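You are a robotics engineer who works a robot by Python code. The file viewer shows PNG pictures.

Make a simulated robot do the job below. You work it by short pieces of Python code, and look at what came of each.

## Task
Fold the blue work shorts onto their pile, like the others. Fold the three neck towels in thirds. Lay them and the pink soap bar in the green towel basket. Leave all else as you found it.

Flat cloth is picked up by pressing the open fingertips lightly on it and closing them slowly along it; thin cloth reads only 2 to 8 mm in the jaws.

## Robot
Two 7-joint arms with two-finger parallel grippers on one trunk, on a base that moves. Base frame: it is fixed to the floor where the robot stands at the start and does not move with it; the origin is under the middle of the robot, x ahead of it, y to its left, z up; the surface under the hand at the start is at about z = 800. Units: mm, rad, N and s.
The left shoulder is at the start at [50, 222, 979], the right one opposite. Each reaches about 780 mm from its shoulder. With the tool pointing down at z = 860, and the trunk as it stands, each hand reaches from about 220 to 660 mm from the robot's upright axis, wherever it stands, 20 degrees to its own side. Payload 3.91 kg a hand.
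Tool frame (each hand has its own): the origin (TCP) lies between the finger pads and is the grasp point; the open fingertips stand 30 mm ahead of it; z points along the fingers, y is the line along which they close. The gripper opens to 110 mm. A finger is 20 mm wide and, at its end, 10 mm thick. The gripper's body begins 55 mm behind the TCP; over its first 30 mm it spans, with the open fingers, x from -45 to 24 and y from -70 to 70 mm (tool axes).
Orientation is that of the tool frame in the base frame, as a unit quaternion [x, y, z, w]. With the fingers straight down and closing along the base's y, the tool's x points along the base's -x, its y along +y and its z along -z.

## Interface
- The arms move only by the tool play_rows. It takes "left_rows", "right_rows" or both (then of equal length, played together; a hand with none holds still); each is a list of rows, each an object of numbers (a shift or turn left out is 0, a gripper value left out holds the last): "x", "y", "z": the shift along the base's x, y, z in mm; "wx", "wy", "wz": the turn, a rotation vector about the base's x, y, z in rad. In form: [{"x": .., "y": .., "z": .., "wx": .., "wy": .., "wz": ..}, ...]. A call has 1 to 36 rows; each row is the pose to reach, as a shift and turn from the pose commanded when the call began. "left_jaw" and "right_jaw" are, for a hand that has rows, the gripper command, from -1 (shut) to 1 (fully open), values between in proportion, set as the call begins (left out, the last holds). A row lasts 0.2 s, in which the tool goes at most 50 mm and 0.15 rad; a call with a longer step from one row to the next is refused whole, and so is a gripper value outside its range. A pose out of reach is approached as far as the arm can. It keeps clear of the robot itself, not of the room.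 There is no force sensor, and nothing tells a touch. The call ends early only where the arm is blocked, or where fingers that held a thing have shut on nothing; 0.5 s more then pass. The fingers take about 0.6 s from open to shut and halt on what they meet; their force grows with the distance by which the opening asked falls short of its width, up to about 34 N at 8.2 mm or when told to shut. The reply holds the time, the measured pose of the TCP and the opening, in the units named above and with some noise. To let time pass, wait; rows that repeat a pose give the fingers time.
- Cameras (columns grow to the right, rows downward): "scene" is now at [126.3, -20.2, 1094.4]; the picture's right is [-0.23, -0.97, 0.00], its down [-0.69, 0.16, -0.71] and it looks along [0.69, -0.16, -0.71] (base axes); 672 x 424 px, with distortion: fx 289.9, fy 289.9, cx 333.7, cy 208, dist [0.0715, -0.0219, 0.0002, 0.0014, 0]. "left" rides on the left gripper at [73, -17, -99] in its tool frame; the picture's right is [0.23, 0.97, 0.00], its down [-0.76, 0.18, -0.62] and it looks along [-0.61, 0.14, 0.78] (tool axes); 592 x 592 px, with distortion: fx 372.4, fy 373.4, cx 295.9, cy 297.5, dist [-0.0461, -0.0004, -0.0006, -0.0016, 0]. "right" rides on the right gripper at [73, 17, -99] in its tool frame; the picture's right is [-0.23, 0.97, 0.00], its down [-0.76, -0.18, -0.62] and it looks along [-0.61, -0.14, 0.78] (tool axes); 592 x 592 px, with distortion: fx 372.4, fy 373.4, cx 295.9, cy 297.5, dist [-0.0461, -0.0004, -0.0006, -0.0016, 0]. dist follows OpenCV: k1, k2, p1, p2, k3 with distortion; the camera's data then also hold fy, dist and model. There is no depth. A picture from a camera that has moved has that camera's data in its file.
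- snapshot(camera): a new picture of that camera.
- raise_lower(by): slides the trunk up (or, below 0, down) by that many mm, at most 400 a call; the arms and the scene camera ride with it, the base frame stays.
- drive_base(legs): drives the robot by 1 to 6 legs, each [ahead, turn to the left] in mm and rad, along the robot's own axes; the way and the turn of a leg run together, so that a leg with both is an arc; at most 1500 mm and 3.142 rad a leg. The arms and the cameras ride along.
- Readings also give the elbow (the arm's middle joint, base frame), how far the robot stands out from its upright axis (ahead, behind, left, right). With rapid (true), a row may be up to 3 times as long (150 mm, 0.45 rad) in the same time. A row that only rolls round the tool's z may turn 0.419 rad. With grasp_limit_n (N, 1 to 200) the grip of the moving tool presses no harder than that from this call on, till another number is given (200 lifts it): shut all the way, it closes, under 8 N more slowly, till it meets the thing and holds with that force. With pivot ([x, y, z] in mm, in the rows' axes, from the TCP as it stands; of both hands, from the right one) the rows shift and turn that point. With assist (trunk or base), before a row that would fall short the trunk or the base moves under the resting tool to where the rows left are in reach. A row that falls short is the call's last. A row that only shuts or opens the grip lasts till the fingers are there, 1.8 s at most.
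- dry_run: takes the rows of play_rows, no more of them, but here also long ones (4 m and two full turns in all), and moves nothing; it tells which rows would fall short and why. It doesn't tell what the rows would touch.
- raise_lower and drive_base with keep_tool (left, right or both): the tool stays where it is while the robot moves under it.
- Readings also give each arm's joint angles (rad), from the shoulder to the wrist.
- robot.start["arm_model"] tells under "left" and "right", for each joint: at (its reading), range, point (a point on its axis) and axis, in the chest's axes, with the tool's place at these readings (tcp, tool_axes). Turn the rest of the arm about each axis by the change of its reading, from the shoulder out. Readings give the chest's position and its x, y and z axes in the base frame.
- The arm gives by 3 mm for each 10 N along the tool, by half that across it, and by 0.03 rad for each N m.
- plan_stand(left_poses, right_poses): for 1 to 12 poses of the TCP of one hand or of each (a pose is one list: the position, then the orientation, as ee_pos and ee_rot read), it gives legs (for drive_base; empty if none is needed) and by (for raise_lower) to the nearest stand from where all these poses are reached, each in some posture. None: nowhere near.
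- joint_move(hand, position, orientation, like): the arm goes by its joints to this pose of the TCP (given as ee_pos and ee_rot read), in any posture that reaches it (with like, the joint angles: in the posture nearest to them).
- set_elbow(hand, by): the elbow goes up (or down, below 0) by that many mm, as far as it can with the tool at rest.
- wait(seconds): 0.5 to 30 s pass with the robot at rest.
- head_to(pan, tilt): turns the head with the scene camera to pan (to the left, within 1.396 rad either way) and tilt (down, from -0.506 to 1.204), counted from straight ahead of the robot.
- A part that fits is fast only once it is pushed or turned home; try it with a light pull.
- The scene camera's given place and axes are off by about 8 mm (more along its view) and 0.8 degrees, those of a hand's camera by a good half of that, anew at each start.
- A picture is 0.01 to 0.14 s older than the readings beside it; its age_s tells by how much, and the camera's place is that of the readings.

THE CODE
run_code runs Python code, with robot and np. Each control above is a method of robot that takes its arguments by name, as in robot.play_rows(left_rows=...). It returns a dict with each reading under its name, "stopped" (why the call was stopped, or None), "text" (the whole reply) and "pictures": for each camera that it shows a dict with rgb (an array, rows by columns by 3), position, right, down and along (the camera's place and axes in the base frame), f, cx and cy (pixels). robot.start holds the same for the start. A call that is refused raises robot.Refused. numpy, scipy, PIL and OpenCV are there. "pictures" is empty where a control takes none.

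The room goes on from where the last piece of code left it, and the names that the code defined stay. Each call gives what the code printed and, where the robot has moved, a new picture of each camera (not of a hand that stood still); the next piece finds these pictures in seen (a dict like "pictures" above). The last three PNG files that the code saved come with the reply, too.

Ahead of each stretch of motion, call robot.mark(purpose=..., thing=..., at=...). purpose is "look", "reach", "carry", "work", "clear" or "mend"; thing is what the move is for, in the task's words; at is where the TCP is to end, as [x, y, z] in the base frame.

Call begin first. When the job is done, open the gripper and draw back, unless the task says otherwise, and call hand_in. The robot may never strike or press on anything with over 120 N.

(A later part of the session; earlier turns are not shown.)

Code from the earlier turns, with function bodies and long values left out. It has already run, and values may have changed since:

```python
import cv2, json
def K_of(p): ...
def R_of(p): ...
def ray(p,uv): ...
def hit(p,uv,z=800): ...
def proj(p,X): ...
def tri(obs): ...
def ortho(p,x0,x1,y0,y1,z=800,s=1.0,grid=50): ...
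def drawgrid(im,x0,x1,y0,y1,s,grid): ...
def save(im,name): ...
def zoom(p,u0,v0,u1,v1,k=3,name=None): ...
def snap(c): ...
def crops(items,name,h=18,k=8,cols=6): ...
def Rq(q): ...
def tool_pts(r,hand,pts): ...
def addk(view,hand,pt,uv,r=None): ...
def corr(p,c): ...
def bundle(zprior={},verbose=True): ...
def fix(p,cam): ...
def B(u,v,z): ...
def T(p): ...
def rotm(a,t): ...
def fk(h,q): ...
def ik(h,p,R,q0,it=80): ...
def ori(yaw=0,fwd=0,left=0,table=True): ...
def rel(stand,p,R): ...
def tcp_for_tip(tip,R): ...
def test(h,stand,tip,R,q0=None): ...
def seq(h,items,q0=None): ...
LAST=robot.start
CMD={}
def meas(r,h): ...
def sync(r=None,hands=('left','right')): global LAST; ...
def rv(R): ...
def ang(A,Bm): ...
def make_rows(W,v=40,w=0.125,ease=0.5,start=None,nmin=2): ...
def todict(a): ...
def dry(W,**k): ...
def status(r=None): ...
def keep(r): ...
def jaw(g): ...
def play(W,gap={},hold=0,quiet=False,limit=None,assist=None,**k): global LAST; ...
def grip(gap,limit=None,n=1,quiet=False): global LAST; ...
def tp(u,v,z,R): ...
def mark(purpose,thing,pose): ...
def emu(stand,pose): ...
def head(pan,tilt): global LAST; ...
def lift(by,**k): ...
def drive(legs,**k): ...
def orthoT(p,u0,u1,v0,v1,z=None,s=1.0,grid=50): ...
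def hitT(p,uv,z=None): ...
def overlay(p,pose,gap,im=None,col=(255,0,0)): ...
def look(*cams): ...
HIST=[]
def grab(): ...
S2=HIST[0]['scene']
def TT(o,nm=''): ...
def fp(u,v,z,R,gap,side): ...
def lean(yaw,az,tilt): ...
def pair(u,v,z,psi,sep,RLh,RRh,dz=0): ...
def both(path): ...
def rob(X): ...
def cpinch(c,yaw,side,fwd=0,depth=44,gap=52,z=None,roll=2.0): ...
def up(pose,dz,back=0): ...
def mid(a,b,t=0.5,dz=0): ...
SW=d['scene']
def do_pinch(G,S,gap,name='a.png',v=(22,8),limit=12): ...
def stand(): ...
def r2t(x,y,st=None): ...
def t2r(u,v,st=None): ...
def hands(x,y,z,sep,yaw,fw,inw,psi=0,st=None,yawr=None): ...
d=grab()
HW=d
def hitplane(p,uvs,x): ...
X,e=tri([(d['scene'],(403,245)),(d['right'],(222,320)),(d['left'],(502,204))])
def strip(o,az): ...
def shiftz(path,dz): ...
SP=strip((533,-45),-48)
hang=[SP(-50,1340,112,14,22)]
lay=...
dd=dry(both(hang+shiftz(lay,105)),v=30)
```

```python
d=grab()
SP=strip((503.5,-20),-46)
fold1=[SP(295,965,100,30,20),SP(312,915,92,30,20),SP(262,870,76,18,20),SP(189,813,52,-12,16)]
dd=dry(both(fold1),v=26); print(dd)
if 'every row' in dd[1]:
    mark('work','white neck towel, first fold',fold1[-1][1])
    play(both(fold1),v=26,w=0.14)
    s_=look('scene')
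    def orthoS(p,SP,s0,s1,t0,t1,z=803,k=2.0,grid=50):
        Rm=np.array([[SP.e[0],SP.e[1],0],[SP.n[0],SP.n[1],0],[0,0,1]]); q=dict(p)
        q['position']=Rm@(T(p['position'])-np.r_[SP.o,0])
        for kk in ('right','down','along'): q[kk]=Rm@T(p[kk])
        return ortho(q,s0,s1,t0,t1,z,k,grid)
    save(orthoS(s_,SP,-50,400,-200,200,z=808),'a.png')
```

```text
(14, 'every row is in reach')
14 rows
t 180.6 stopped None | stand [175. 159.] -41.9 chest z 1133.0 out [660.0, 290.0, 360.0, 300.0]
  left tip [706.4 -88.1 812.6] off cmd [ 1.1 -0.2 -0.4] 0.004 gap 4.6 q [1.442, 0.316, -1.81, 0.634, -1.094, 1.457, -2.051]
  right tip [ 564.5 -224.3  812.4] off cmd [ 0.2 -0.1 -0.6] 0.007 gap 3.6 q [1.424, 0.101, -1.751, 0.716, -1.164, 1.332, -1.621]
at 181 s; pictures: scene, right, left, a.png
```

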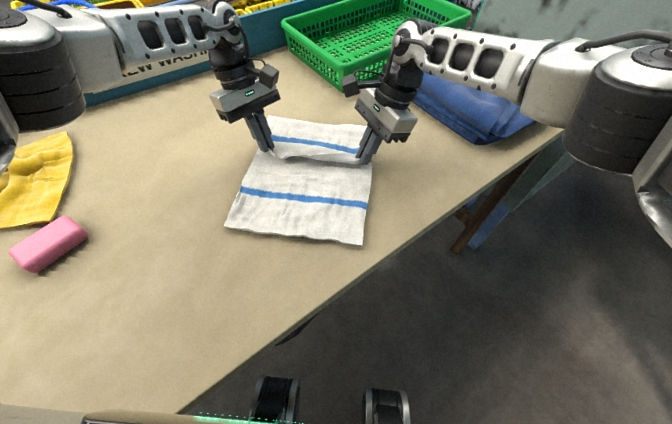

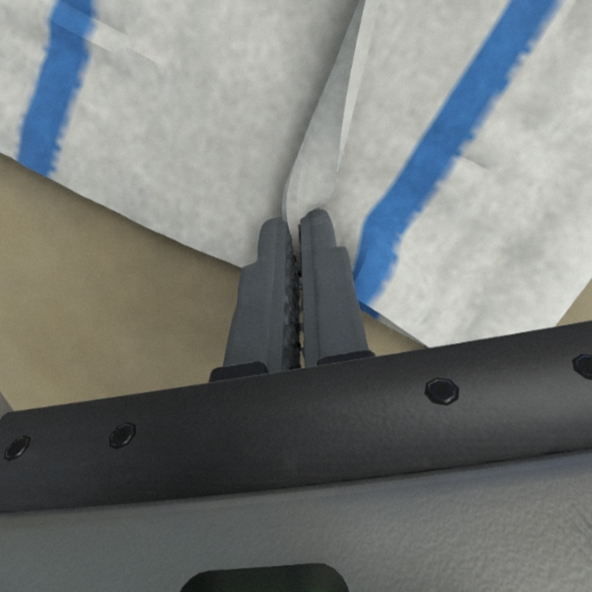

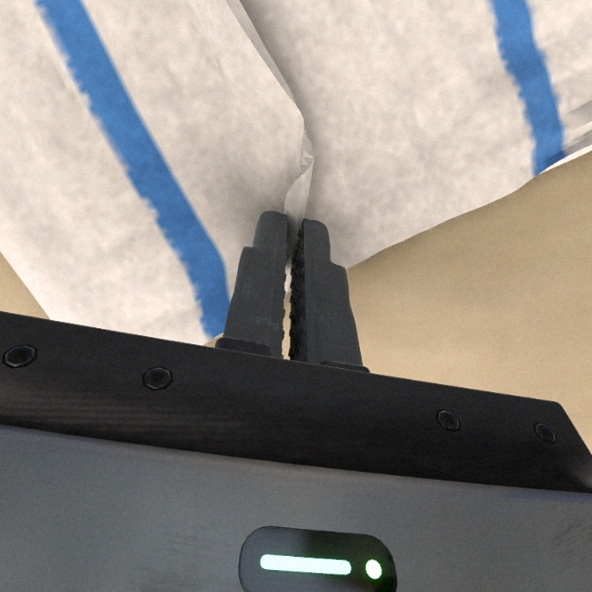

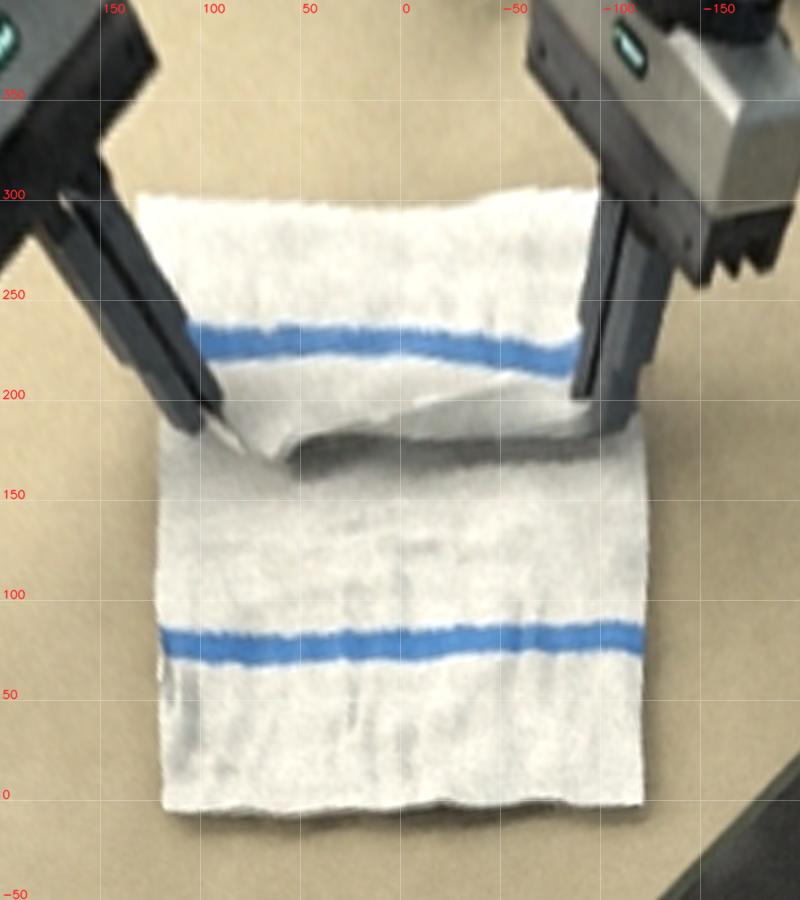

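```python
def near_corners(SP,cl,cr,fwd=10,**k):
    gl,sl=cpinch(SP.uv(*cl),SP.az+48,1,fwd=0,**k) if fwd==0 else cpinch(SP.uv(*cl),SP.az+48,1,fwd=fwd,**k)
    gr,sr=cpinch(SP.uv(*cr),SP.az-48,-1,fwd=fwd,**k)
    return {'left':gl,'right':gr},{'left':sl,'right':sr}
G,S=near_corners(SP,(-4,119),(-2,-122),fwd=0,depth=42,gap=50)
sw=[SP(184,811,52,-12,16,sep=200),SP(132,809,52,-8,14,sep=228),SP(100,840,50,-4,10,sep=225),(up(G['left'],50),up(G['right'],50))]
dd=dry(both(sw),v=[5,16,26,35]); print(dd)
if 'every row' in dd[1]:
    mark('clear','white neck towel',sw[2][1])
    play(both(sw[:2]),v=[5,16],gap={'left':24,'right':24})
    mark('reach','white neck towel, near corners',G['right'])
    play(both(sw[2:]),v=[26,35],gap={'left':50,'right':50})
    s_,a,b=look('scene','left','right')
    save(orthoS(s_,SP,-50,400,-200,200,z=808),'a.png')
    save(np.hstack([overlay(a,G['left'],50),overlay(b,G['right'],50)]),'b.png')
```

```text
(11, 'every row is in reach')
7 rows
t 182.6 stopped None | stand [175. 159.] -41.9 chest z 1131.8 out [590.0, 290.0, 450.0, 370.0]
  left tip [678.1 -36.  809.4] off cmd [ 0.8 -0.2  0.4] 0.006 gap 23.8 q [1.541, 0.627, -1.913, 1.248, -1.182, 1.23, -1.792]
  right tip [ 513.3 -195.7  808.9] off cmd [ 0.1 -1.5 -0.1] 0.005 gap 23.8 q [1.508, 0.335, -1.859, 1.279, -1.269, 1.138, -1.311]
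6 rows
t 184.3 stopped None | stand [175. 159.] -41.9 chest z 1132.4 out [430.0, 290.0, 510.0, 360.0]
  left tip [587.7  48.6 849.6] off cmd [ 0.7  0.  -0.5] 0.005 gap 49.8 q [1.799, 0.883, -2.07, 2.086, -1.618, 1.192, -1.194]
  right tip [ 431.  -105.9  849.6] off cmd [-0.3 -1.2 -0.5] 0.01 gap 49.7 q [1.763, 0.304, -1.988, 1.916, -1.545, 1.157, -0.651]
at 184 s; pictures: scene, right, left, a.png, b.png
```

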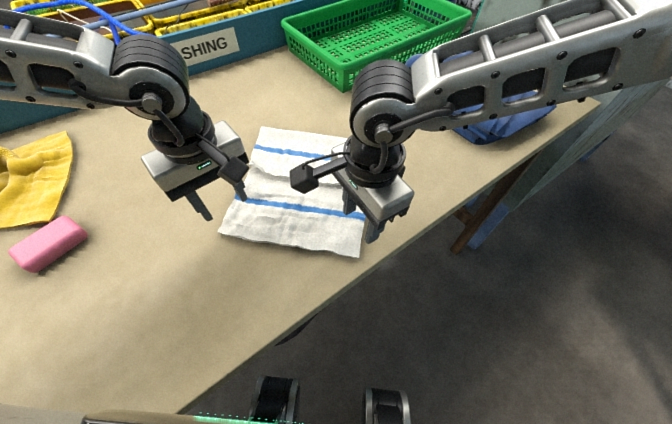

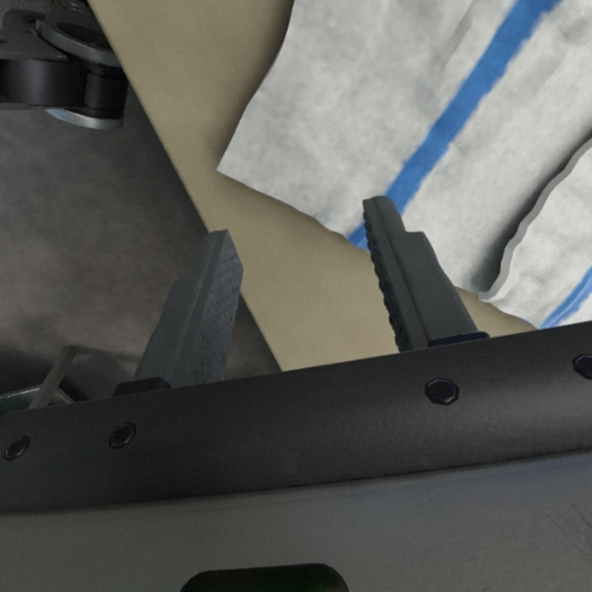

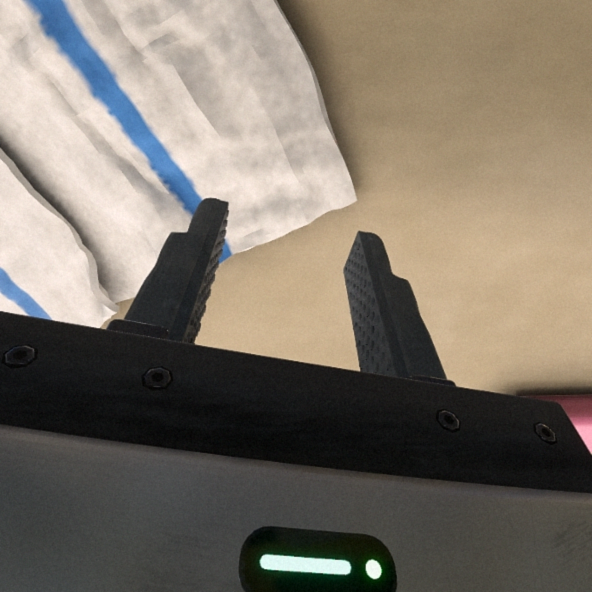

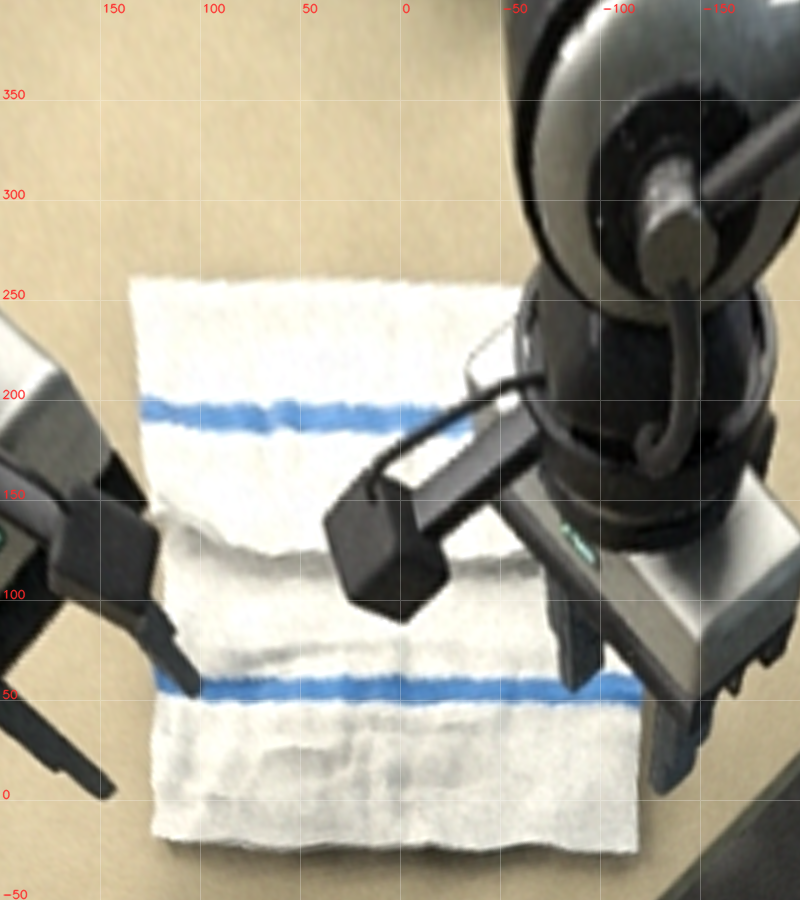

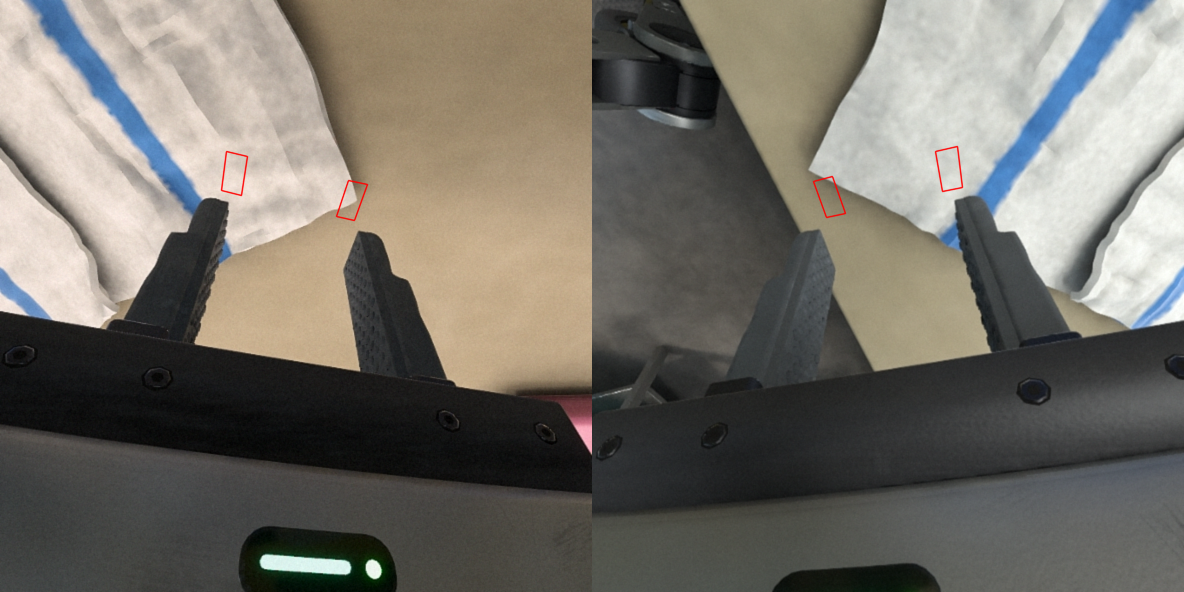

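```python
d=grab()
cl=TT([(d['left'],(357,201)),(d['scene'],(219,232))],'left corner'); cr=TT([(d['right'],(217,171)),(d['scene'],(359.5,256.5))],'right corner')
cl=hitT(d['left'],(357,201),cl[2]); cr=hitT(d['right'],(217,171),cr[2])
print(SP.st(cl),SP.st(cr))
G,S=near_corners(SP,SP.st(cl),SP.st(cr),fwd=0,depth=42,gap=50)
def do_pinch(G,S,gap,v=(22,8)):
    play({h:[up(G[h],12),G[h]] for h in G},v=list(v),gap={h:gap for h in G},quiet=True)
    play({h:[mid(G[h],S[h],0.62)] for h in G},v=2.2,ease=0,gap={h:0 for h in G},limit=12,quiet=True)
    play({h:[S[h]] for h in G},v=4,ease=0,gap={h:0 for h in G},limit=200,hold=1)
mark('reach','white neck towel, near corners',G['right'])
do_pinch(G,S,50)
```

```text
left corner [581.  78. 805.] [[-2.4, -4.1], [-1.4, -0.3]]
right corner [400. -85. 809.] [[0.3, 1.4], [-0.3, 0.2]]
[-16.83 126.64] [ -25.44 -118.88]
3 rows
t 188.4 stopped None | stand [175. 159.] -41.9 chest z 1132.5 out [430.0, 290.0, 500.0, 330.0]
  left tip [584.7  44.5 802.7] off cmd [0.4 0.3 2. ] 0.006 gap 4.8 q [1.676, 0.833, -2.096, 2.028, -1.726, 1.114, -1.157]
  right tip [435.9 -87.4 802.9] off cmd [-0.2 -0.7  2.2] 0.006 gap 4.0 q [1.656, 0.227, -2.035, 1.854, -1.642, 1.101, -0.599]
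at 188 s; pictures: scene, right, left
```

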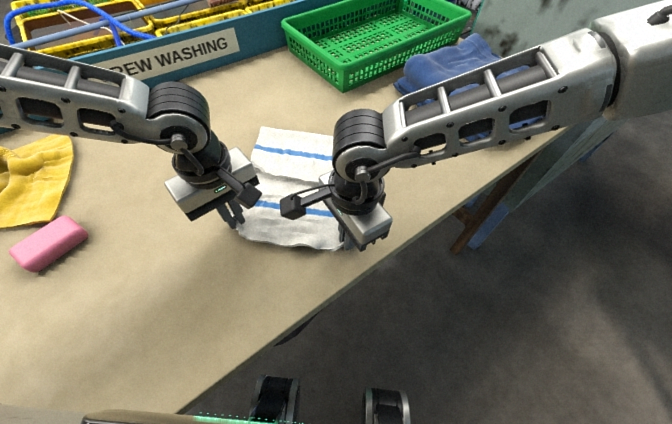

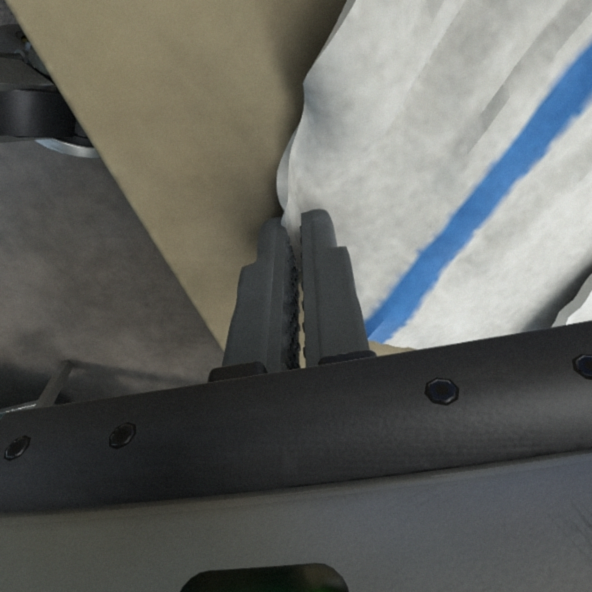

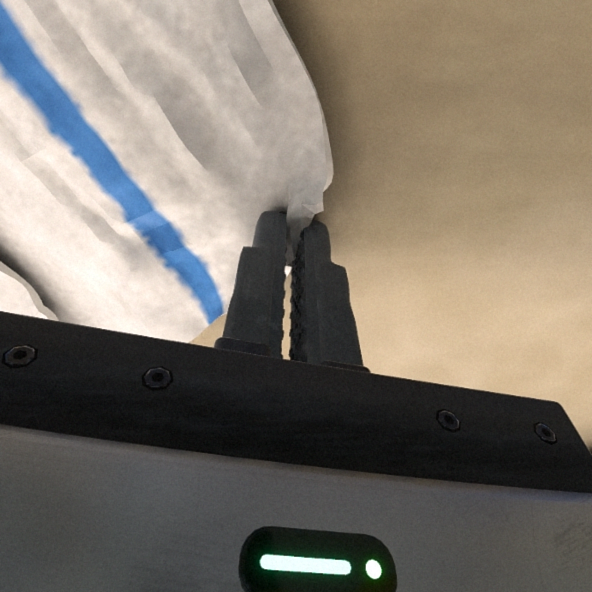

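```python
fold2=[SP(-4,826,52,0,6,t=4,psi=-2),SP(42,880,70,4,18,t=5,psi=-2),SP(110,913,92,8,22,t=6,psi=-2),SP(178,876,112,6,22,t=7,psi=-2),SP(225,821,128,0,16,t=8,psi=-2)]
dd=dry(both(fold2),v=24,w=0.14); print(dd)
if 'every row' in dd[1]:
    mark('work','white neck towel, second fold',fold2[-1][1])
    play(both(fold2),v=24,w=0.14)
    s_=look('scene')
    save(orthoS(s_,SP,-50,400,-200,200,z=815),'a.png')
```

```text
(16, 'every row is in reach')
16 rows
t 192.0 stopped None | stand [175. 159.] -41.9 chest z 1132.2 out [680.0, 290.0, 380.0, 320.0]
  left tip [ 739.  -110.5  820.7] off cmd [ 0.7  0.2 -0.3] 0.005 gap 4.7 q [1.51, 0.358, -1.925, 0.707, -1.023, 1.239, -0.777]
  right tip [ 592.7 -242.8  820.2] off cmd [-0.  -1.  -0.8] 0.005 gap 3.8 q [1.478, 0.145, -1.805, 0.855, -1.265, 1.129, -0.161]
at 192 s; pictures: scene, right, left, a.png
```

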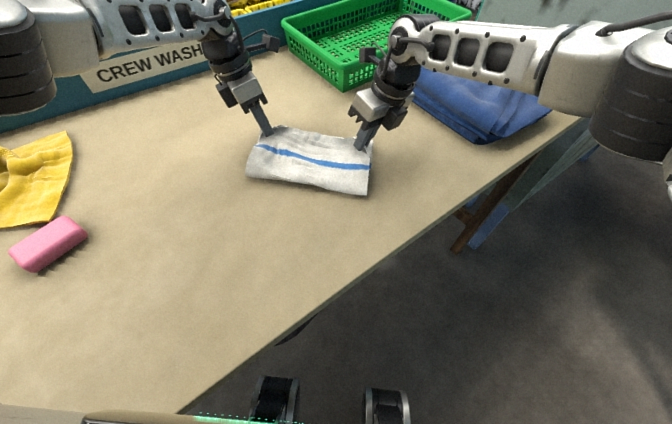

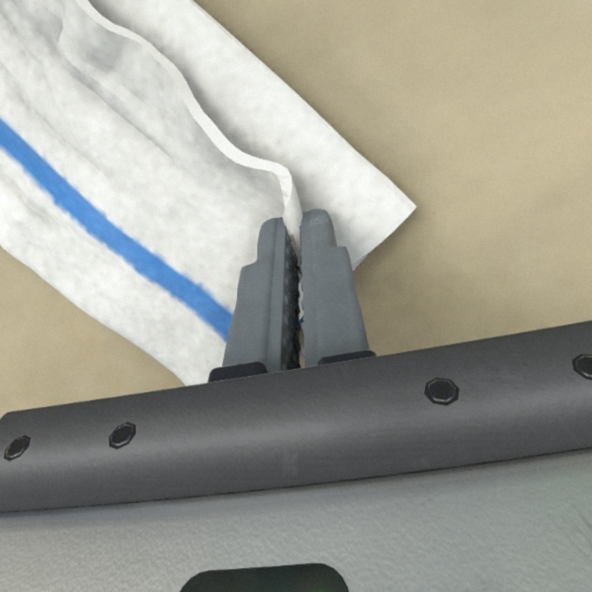

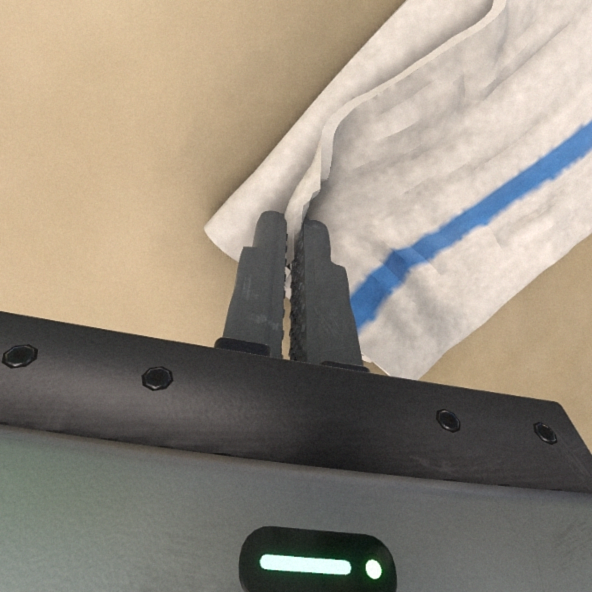

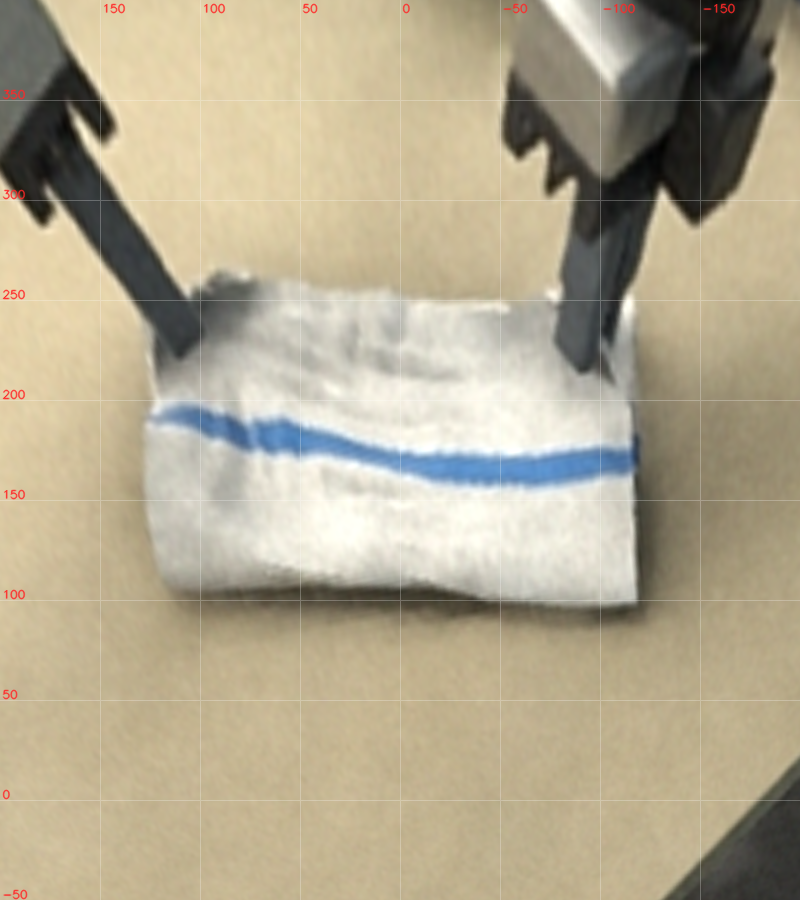

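```python
sw=[SP(229,824,128,0,16,sep=200,t=8,psi=-2),SP(268,828,128,8,18,sep=226,t=8,psi=-2),SP(268,875,126,10,18,sep=235,t=8,psi=-2),SP(170,990,110,14,10,sep=330,t=30)]
dd=dry(both(sw),v=[5,15,28,45]); print(dd)
if 'every row' in dd[1]:
    mark('clear','white neck towel',sw[-1][1])
    play(both(sw),v=[5,15,28,45],gap={'left':24,'right':24})
    s_=look('scene')
    save(orthoS(s_,SP,-50,400,-200,200,z=815),'a.png')
    zoom(s_,220,100,400,220,6,'b.png')
SPW=SP
```

```text
(11, 'every row is in reach')
11 rows
t 194.7 stopped None | stand [175. 159.] -41.9 chest z 1132.2 out [580.0, 290.0, 510.0, 400.0]
  left tip [762.6  -6.5 989. ] off cmd [ 0.9  0.2 -1. ] 0.008 gap 23.8 q [1.998, 0.887, -1.988, 1.477, -1.243, 1.229, -0.771]
  right tip [ 524.4 -237.5  989.4] off cmd [-0.1 -1.5 -0.6] 0.006 gap 23.9 q [1.927, 0.456, -1.841, 1.576, -1.405, 1.206, -0.049]
at 195 s; pictures: scene, right, left, a.png, b.png
```

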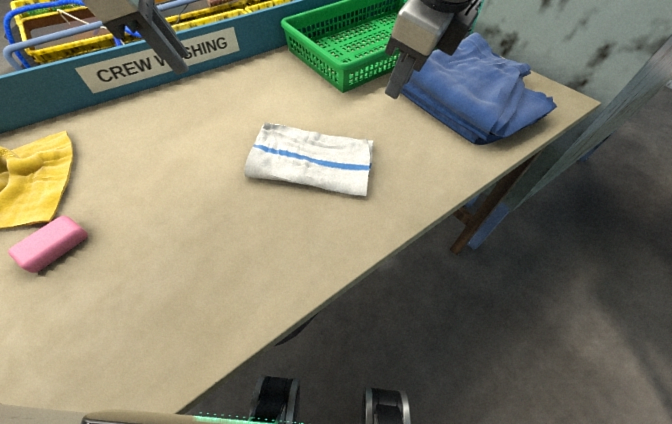

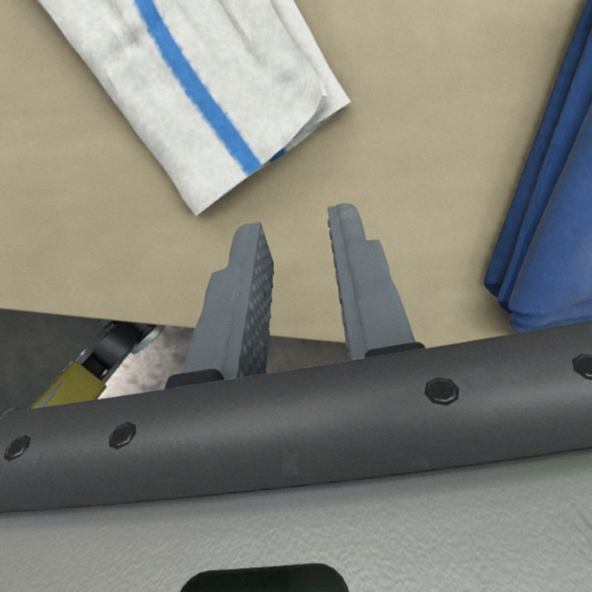

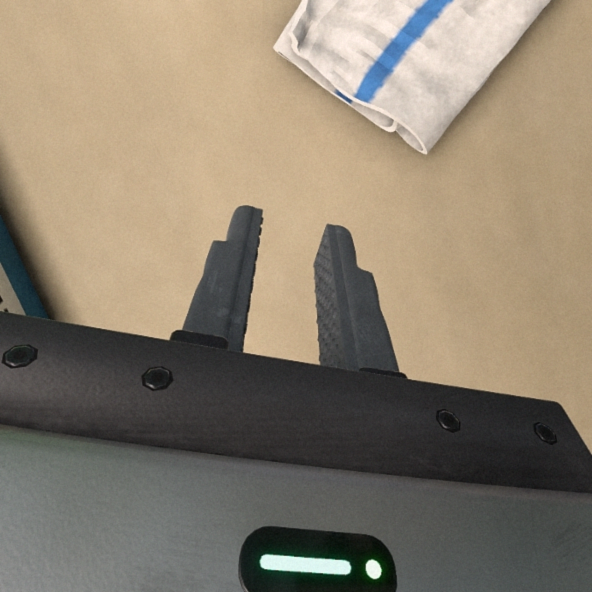

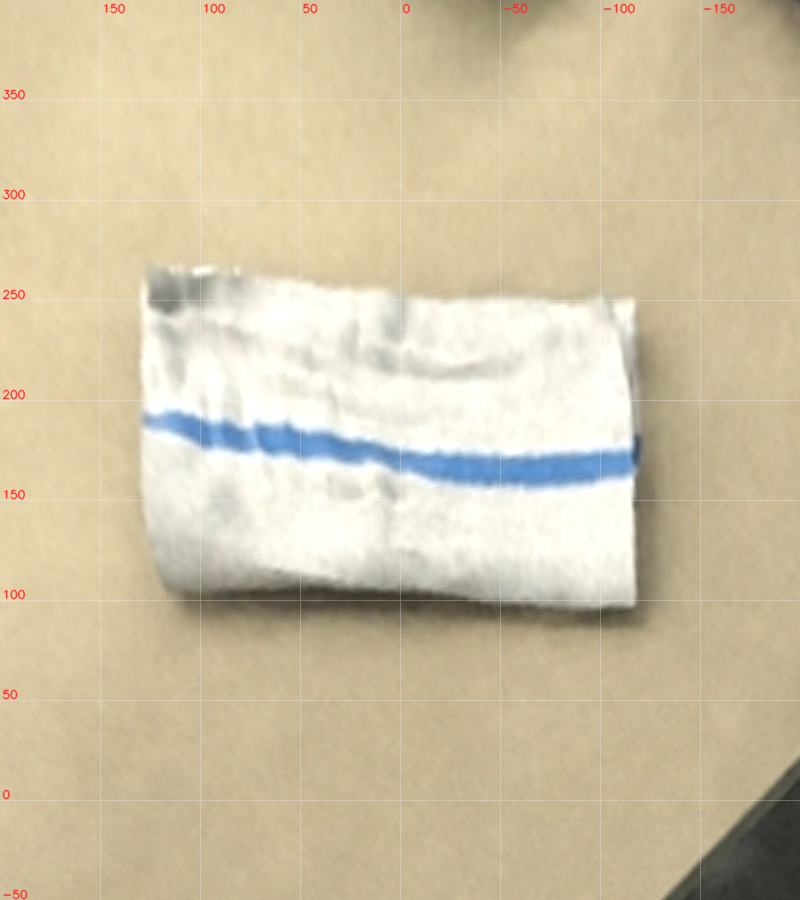

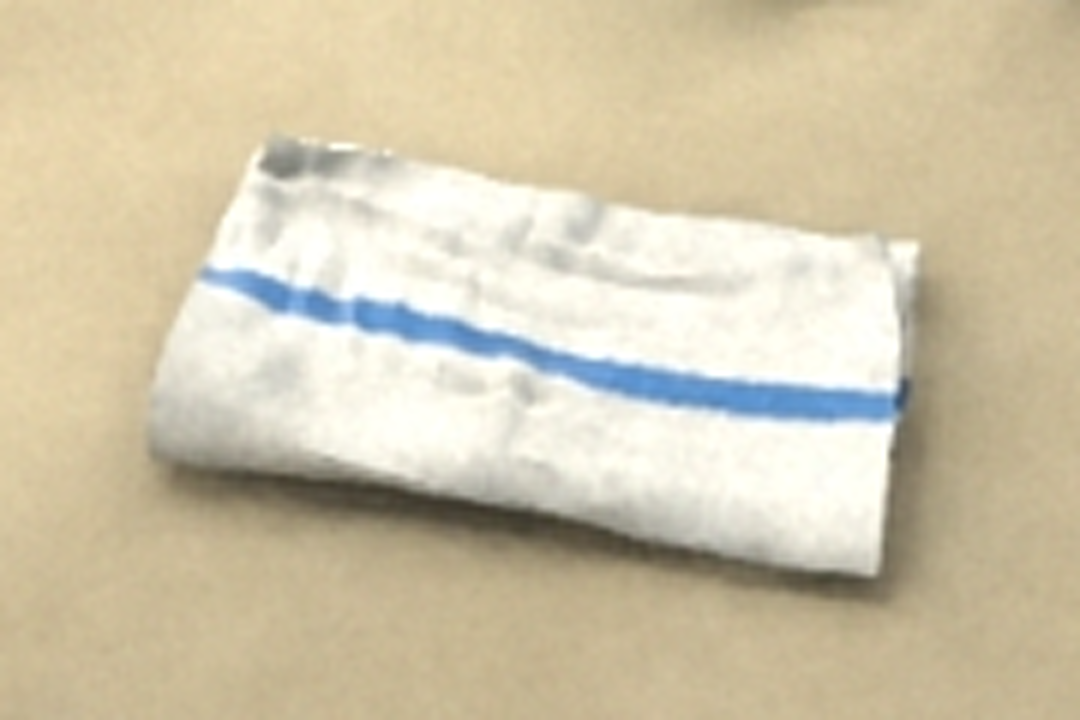

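```python
d=grab(); SN=d['scene']
HY=[h for h in HIST if h.get('scene') is SW][0]; RY=HY['right']
save(np.hstack([cv2.resize(zoom(RY,315,125,445,255,5),(500,500)),cv2.resize(zoom(SW,470,175,560,265,6),(500,500)),cv2.resize(zoom(SN,0,190,100,290,5),(500,500))]),'a.png')
TT([(RY,(408,222)),(SW,(527,216.5)),(HW['scene'],(495,282)),(SN,(47,223))],'Y1')
TT([(SW,(615,179)),(HW['scene'],(569,246)),(SN,(67,130.5)),(S2,(195,154.3))],'Y2')
save(np.hstack([orthoT(RY,640,840,200,400,z=829,s=2.5,grid=20),orthoT(SW,640,840,200,400,z=829,s=2.5,grid=20),orthoT(SN,640,840,200,400,z=829,s=2.5,grid=20)]),'b.png')
```

```text
Y1 [765. 290. 807.] [[-1.7, 0.2], [-0.4, -0.5], [-2.4, -0.2], [1.5, -2.7]]
Y2 [1002.  226.  804.] [[0.5, 0.2], [0.1, -0.2], [-0.8, -0.0], [0.2, 0.3]]
at 195 s; pictures: a.png, b.png
```

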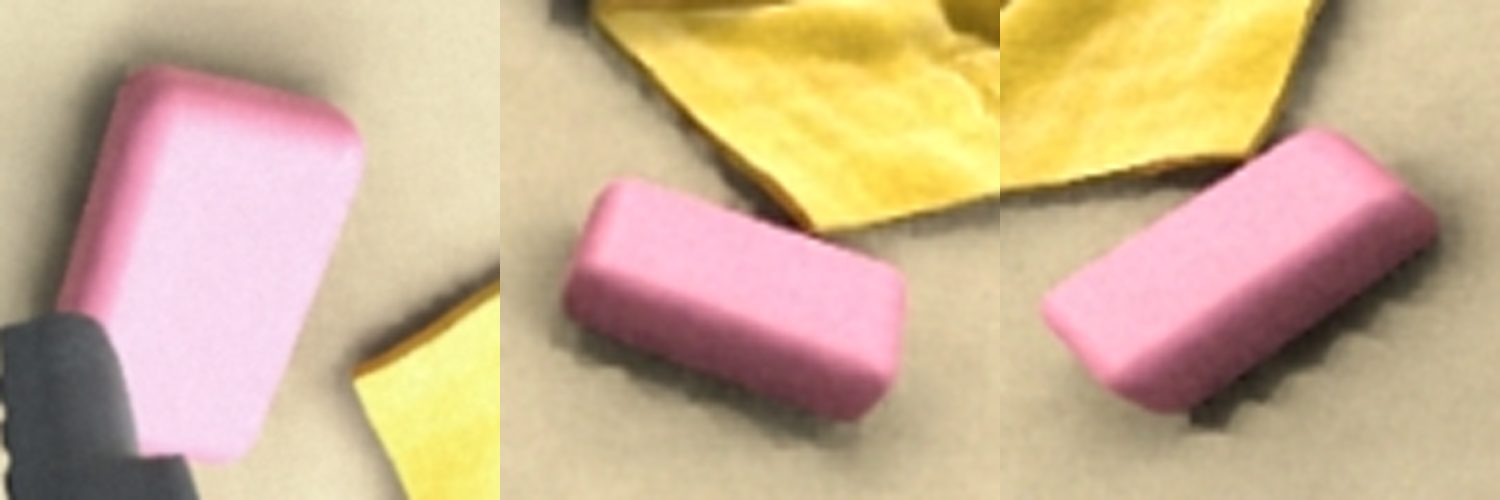

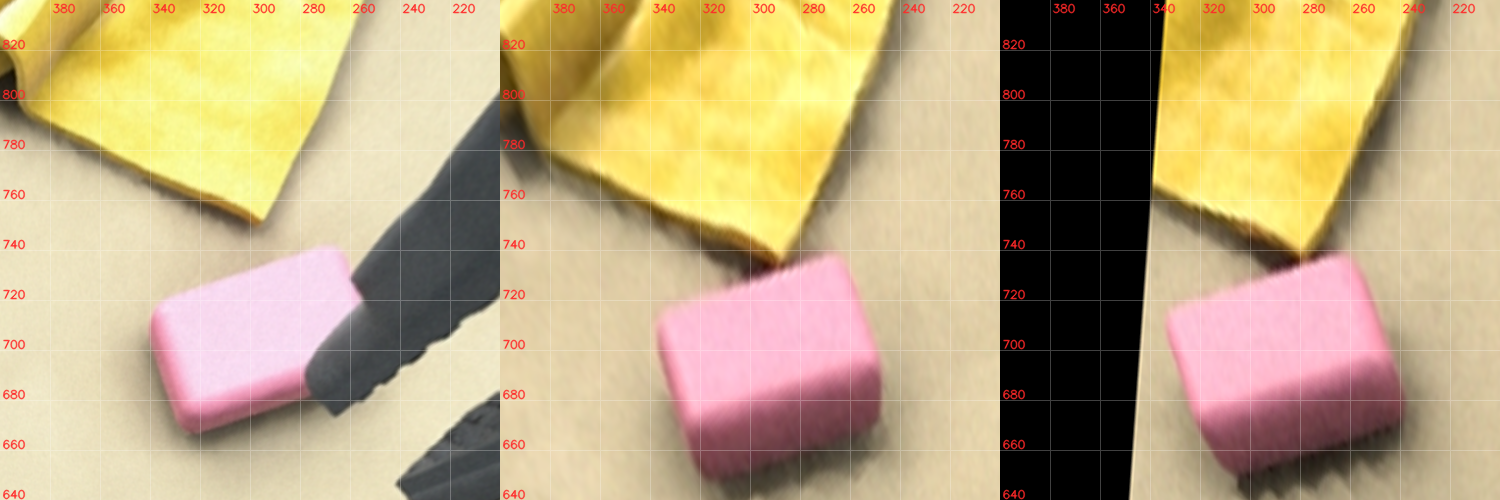

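```python
def emup(st,path): return [(emu(st,a),emu(st,b)) for a,b in path]
gl,sl=cpinch((789,280),157,1,fwd=-33,depth=38,gap=48)
gr,sr=cpinch((978,226),12,-1,fwd=40,depth=38,gap=48)
SY=strip((508,252),80)
def plan_y(hd,cz):
    st=(175,159,hd,cz)
    a=[(up(gl,60,40),up(gr,60,40)),(gl,gr),(sl,sr)]
    b=[pair(800,330,960,77,196,lean(145,-20,28),lean(15,15,35)),pair(650,470,1160,79,196,lean(145,20,25),lean(15,40,35)),SY(350,1255,66,30,20,yawr=66)]
    c=[SY(300,1210,66,26,20),SY(180,1100,66,15,20),SY(0,925,80,0,22),SY(50,872,102,0,22),SY(122,815,128,0,16)]
    e=[SY(278,803,132,12,12),SY(240,880,112,10,22),SY(150,913,90,4,22),SY(35,821,52,0,14),SY(-10,828,52,0,14,sep=226)]
    out=[]
    pre=[(emu(st,tp(600,480,990,ori(150))),emu(st,tp(720,220,990,ori(0,15))))]
    for k,pth in enumerate([a,a+b,a+b+c,a+b+c+e]):
        n,t=dry(both(pre+emup(st,pth)),v=45,w=0.15); out.append(t[:150])
        if 'every' not in t: break
    return out
for hd,cz in [(31,1060),(35,1060),(35,1100),(38,1060)]:
    print(hd,cz,plan_y(hd,cz))
```

```text
31 1060 ['left hand would fall short: row 20, 21 (row 20: joint 2 at its end (1 is at the shoulder); short by 17.0 mm and 0.0 rad; no clear posture reaches the ']
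35 1060 ['left hand would fall short: row 18, 19, 20, 21 (row 18: joint 2 at its end (1 is at the shoulder); short by 17.0 mm and 0.0 rad; no clear posture reac']
35 1100 ['left hand would fall short: row 18, 19, 20, 21 (row 18: joint 2 at its end (1 is at the shoulder); short by 18.0 mm and 0.0 rad; no clear posture reac']
38 1060 ['left hand would fall short: row 16, 17, 18, 19, 20 (row 16: joint 2 at its end (1 is at the shoulder); short by 22.0 mm and 0.052 rad; no clear postur']
at 195 s; pictures: scene
```

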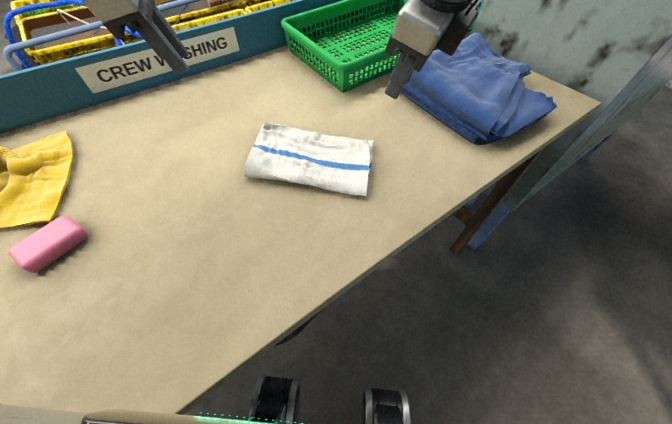

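```python
gl,sl=cpinch((789,280),157,1,fwd=-28,depth=38,gap=48)
gr,sr=cpinch((978,226),12,-1,fwd=40,depth=38,gap=48)
def plan_y(st1,st2,SY):
    a=[(up(gl,60,40),up(gr,60,40)),(gl,gr),(sl,sr)]
    b=[pair(830,310,960,77,196,lean(145,-20,24),lean(15,15,36)),pair(720,380,1140,79,196,lean(145,10,22),lean(15,35,35)),pair(640,430,1270,79,196,lean(145,25,25),lean(15,40,35))]
    c=[SY(350,1250,66,30,18),SY(300,1210,66,26,20),SY(180,1100,66,15,20),SY(0,925,80,0,22),SY(50,872,102,0,22),SY(122,815,128,0,16)]
    e=[SY(278,803,132,12,12),SY(240,880,112,10,22),SY(150,913,90,4,22),SY(35,821,52,0,14),SY(-10,828,52,0,14,sep=226)]
    pre=[(emu(st1,tp(620,450,990,ori(150))),emu(st1,tp(780,200,990,ori(0,15))))]
    out=[]
    A=emup(st1,a);Bb=emup(st1,b)
    for pth in [A,A+Bb,A+Bb+emup(st2,c[:1]),A+Bb+emup(st2,c),[A[0]]+emup(st2,c[-1:]+e)]:
        n,t=dry(both(pre+pth),v=45,w=0.15); out.append(t[:140])
        if 'every' not in t: break
    return out
for st1,st2 in [((225,160,18,1080),(172,135,36,1080)),((225,160,20,1080),(172,135,42,1080)),((230,160,22,1130),(172,135,42,1130))]:
    print(st1,st2,plan_y(st1,st2,strip((508,252),80)))
```

```text
(225, 160, 18, 1080) (172, 135, 36, 1080) ['every row is in reach', "right hand would fall short: row 33, 34 (row 33: the arm would meet the robot's body; short by 13.0 mm and 0.0 rad; the last pose is in reac"]
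(225, 160, 20, 1080) (172, 135, 42, 1080) ['every row is in reach', 'right hand would fall short: row 34 (row 34: the arm is stretched; short by 15.0 mm and 0.0 rad; the last pose is in reach with the trunk mo']
(230, 160, 22, 1130) (172, 135, 42, 1130) ['every row is in reach', 'every row is in reach', 'right hand would fall short: row 32, 33, 34, 35, 36 (row 32: the arm is stretched; short by 4.0 mm and 0.017 rad; no clear posture reaches t']
at 195 s; pictures: scene
```

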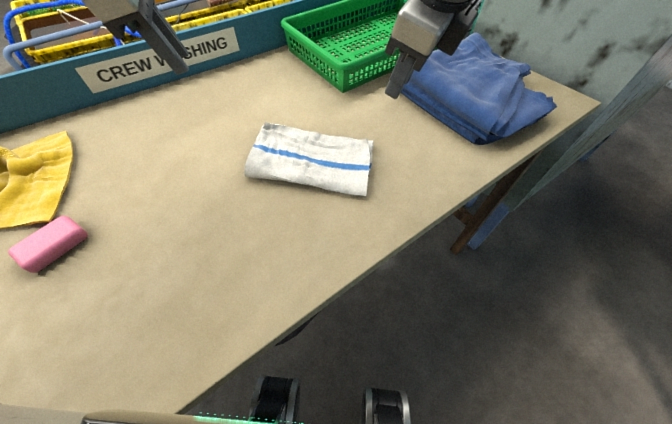

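```python
def plan_y2(st2,SY,fwh=34):
    c=[SY(250,1300,66,22,18),SY(350,1245,66,fwh,18),SY(300,1210,66,fwh-4,20),SY(180,1100,66,15,20),SY(0,925,80,0,22),SY(50,872,102,0,22),SY(122,815,128,0,16)]
    e=[SY(278,803,132,16,16),SY(240,880,112,10,22),SY(150,913,90,4,22),SY(35,821,52,0,14),SY(-10,828,52,0,14,sep=226)]
    pre=[(emu(st2,tp(*r2t(480,120,st2),1200,ori(st2[2]+110,-10))),emu(st2,tp(*r2t(520,-200,st2),1200,ori(st2[2]-20,20))))]
    out=[]
    for pth in [emup(st2,c[:3]),emup(st2,c),emup(st2,c[3:]+e)]:
        n,t=dry(both(pre+pth),v=45,w=0.15); out.append(t[:140])
        if 'every' not in t: break
    return out
for st2 in [(175,135,36,1240),(175,135,42,1240),(175,135,46,1240),(190,140,42,1240)]:
    print(st2,plan_y2(st2,strip((508,252),80),40))
```

```text
Traceback (most recent call last):
  File "code73", line 12, in <module>
    print(st2,plan_y2(st2,strip((508,252),80),40))
              ~~~~~~~^^^^^^^^^^^^^^^^^^^^^^^^^^^^
  File "code73", line 5, in plan_y2
    pre=[(emu(st2,tp(*r2t(480,120,st2),1200,ori(st2[2]+110,-10))),emu(st2,tp(*r2t(520,-200,st2),1200,ori(st2[2]-20,20))))]
                      ~~~^^^^^^^^^^^^^
  File "code61", line 5, in r2t
    u0,v0,hd=st or stand(); a=np.radians(hd)
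    ^^^^^^^^
ValueError: too many values to unpack (expected 3)
at 195 s; pictures: none, as the robot has not moved
```

```python
def r2t(x,y,st=None):
    u0,v0,hd=(st or stand())[:3]; a=np.radians(hd)
    return u0+x*np.cos(a)-y*np.sin(a),v0+x*np.sin(a)+y*np.cos(a)
for st2 in [(175,135,36,1240),(175,135,42,1240),(175,135,46,1240),(190,140,42,1240)]:
    print(st2,plan_y2(st2,strip((508,252),80),40))
```

```text
(175, 135, 36, 1240) ['right hand would fall short: row 18, 19, 20, 21 (row 18: the arm is stretched; short by 15.0 mm and 0.035 rad; another posture of the arm re']
(175, 135, 42, 1240) ['every row is in reach', 'every row is in reach', 'right hand would fall short: row 27 (row 27: the arm is stretched; short by 10.0 mm and 0.035 rad; another posture of the arm reaches the la']
(175, 135, 46, 1240) ['every row is in reach', 'every row is in reach', 'every row is in reach']
(190, 140, 42, 1240) ['every row is in reach', 'every row is in reach', 'every row is in reach']
at 195 s; pictures: scene
```

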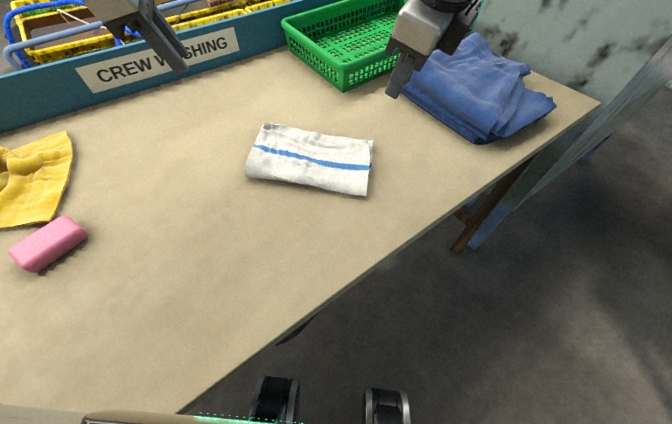

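```python
mark('reach','yellow neck towel, corners',gr)
drive([[58,1.115]])
prel,prer=up(gl,45,25),up(gr,30,40)
WL=[mid(CMD['left'],up(gl,130,40),0.45),up(gl,100,40),prel]
WR=[mid(CMD['right'],up(gr,130,60),0.55,dz=10),up(gr,80,50),prer]
dd=dry({'left':WL+[gl],'right':WR+[gr]},v=45,w=0.145); print(dd)
if 'every row' in dd[1]:
    play({'left':WL,'right':WR},v=[45,42,28],w=0.145,gap={'left':48,'right':48})
    s_=head(-0.15,0.65)
    a,b=look('left','right')
    save(np.hstack([overlay(a,gl,48),overlay(b,gr,48)]),'a.png')
```

```text
drive took 7.3
t 202.0 stopped stopped in leg 1: the robot was blocked (the scanner: something stands in the base's way); the commanded pose is now the measured one | stand [227. 148.] 21.5 chest z 1132.3 out [580.0, 290.0, 510.0, 400.0]
  left tip [635.4 598.9 988.8] off cmd [0. 0. 0.] 0.0 gap 23.8 q [1.997, 0.885, -1.986, 1.475, -1.243, 1.23, -0.771]
  right tip [735.7 282.9 989.3] off cmd [0. 0. 0.] 0.0 gap 23.9 q [1.925, 0.456, -1.84, 1.576, -1.405, 1.206, -0.049]
time_s: 202.0
left_ee_pos: [704.0, 509.8, 1017.5]
left_ee_rot: [0.856, -0.495, 0.147, -0.007]
left_finger_gap: 23.8
left_joint angles: [1.997, 0.885, -1.986, 1.475, -1.243, 1.23, -0.771]
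left_elbow: [373.0, 599.0, 1208.0]
right_ee_pos: [761.4, 172.6, 1018.0]
right_ee_rot: [0.761, 0.631, 0.149, -0.016]
right_finger_gap: 23.9
right_joint angles: [1.925, 0.456, -1.84, 1.576, -1.405, 1.206, -0.049]
right_elbow: [627.0, -139.0, 1223.0]
trunk travel left (down, up): [-374.0, 108.0]
robot x, y, heading: [245.2, 115.2, 0.238]
stands out: [580.0, 290.0, 510.0, 400.0]
chest position: [246.0, 114.1, 1132.3]
chest axes: [[0.9718, 0.236, 0.0], [-0.236, 0.9718, 0.0], [0.0, 0.0, 1.0]]
head pan, tilt: [0.099, 0.951]
stopped in leg 1: the robot was blocked (the scanner: something stands in the base's way); the commanded pose is now the measured one
(19, 'every row is in reach')
18 rows
t 206.2 stopped None | stand [227. 148.] 21.5 chest z 1131.3 out [720.0, 290.0, 290.0, 380.0]
  left tip [787.6 294.5 871.3] off cmd [-0.1 -0.4 -0.6] 0.006 gap 47.8 q [1.723, 0.061, -2.056, 1.215, -1.484, 0.745, 0.426]
  right tip [954.6 234.2 866.8] off cmd [ 0.1  0.4 -0.6] 0.003 gap 47.9 q [1.634, 0.346, -2.093, 1.035, -1.927, 0.742, -1.969]
at 207 s; pictures: scene, right, left, a.png
```

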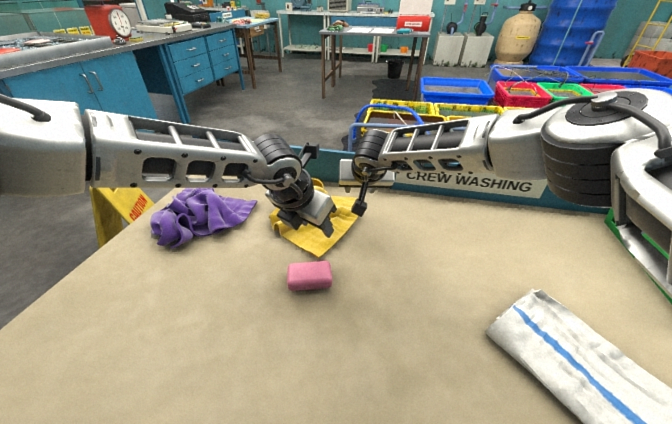

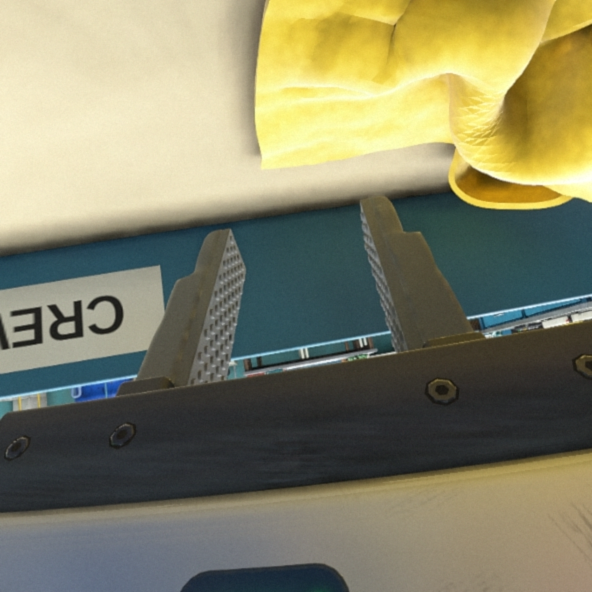

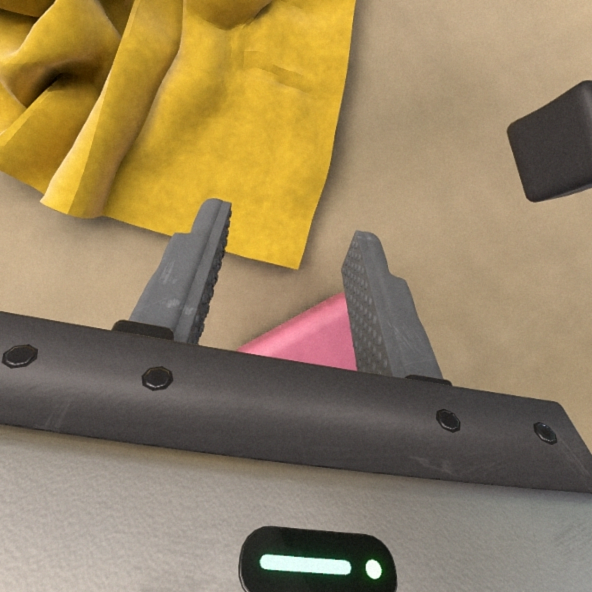

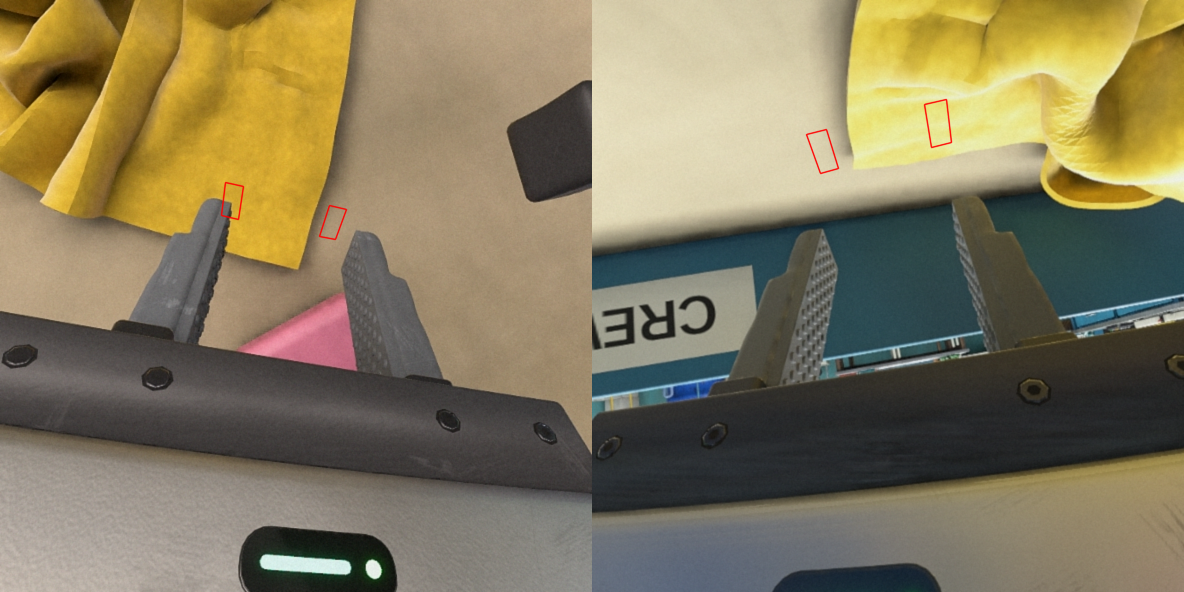

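```python
d=grab()
print(np.round(hitT(d['left'],[(299,268),(312,212)],806)),np.round(hitT(d['right'],[(262,168),(255,115)],805)))
do_pinch({'left':gl,'right':gr},{'left':sl,'right':sr},48)
```

```text
[[766. 288. 806.]
 [796. 275. 806.]] [[1006.  228.  805.]
 [ 963.  226.  805.]]
3 rows
t 213.0 stopped None | stand [227. 148.] 21.5 chest z 1130.5 out [740.0, 290.0, 290.0, 320.0]
  left tip [805.5 306.9 807.2] off cmd [-0.5 -0.8  1.7] 0.002 gap 4.0 q [1.562, 0.002, -2.089, 1.011, -1.47, 0.663, 0.297]
  right tip [976.2 257.3 809.1] off cmd [ 0.5 -0.9  1.6] 0.006 gap 3.8 q [1.429, 0.148, -2.042, 0.604, -1.824, 0.637, -2.176]
at 213 s; pictures: scene, right, left
```

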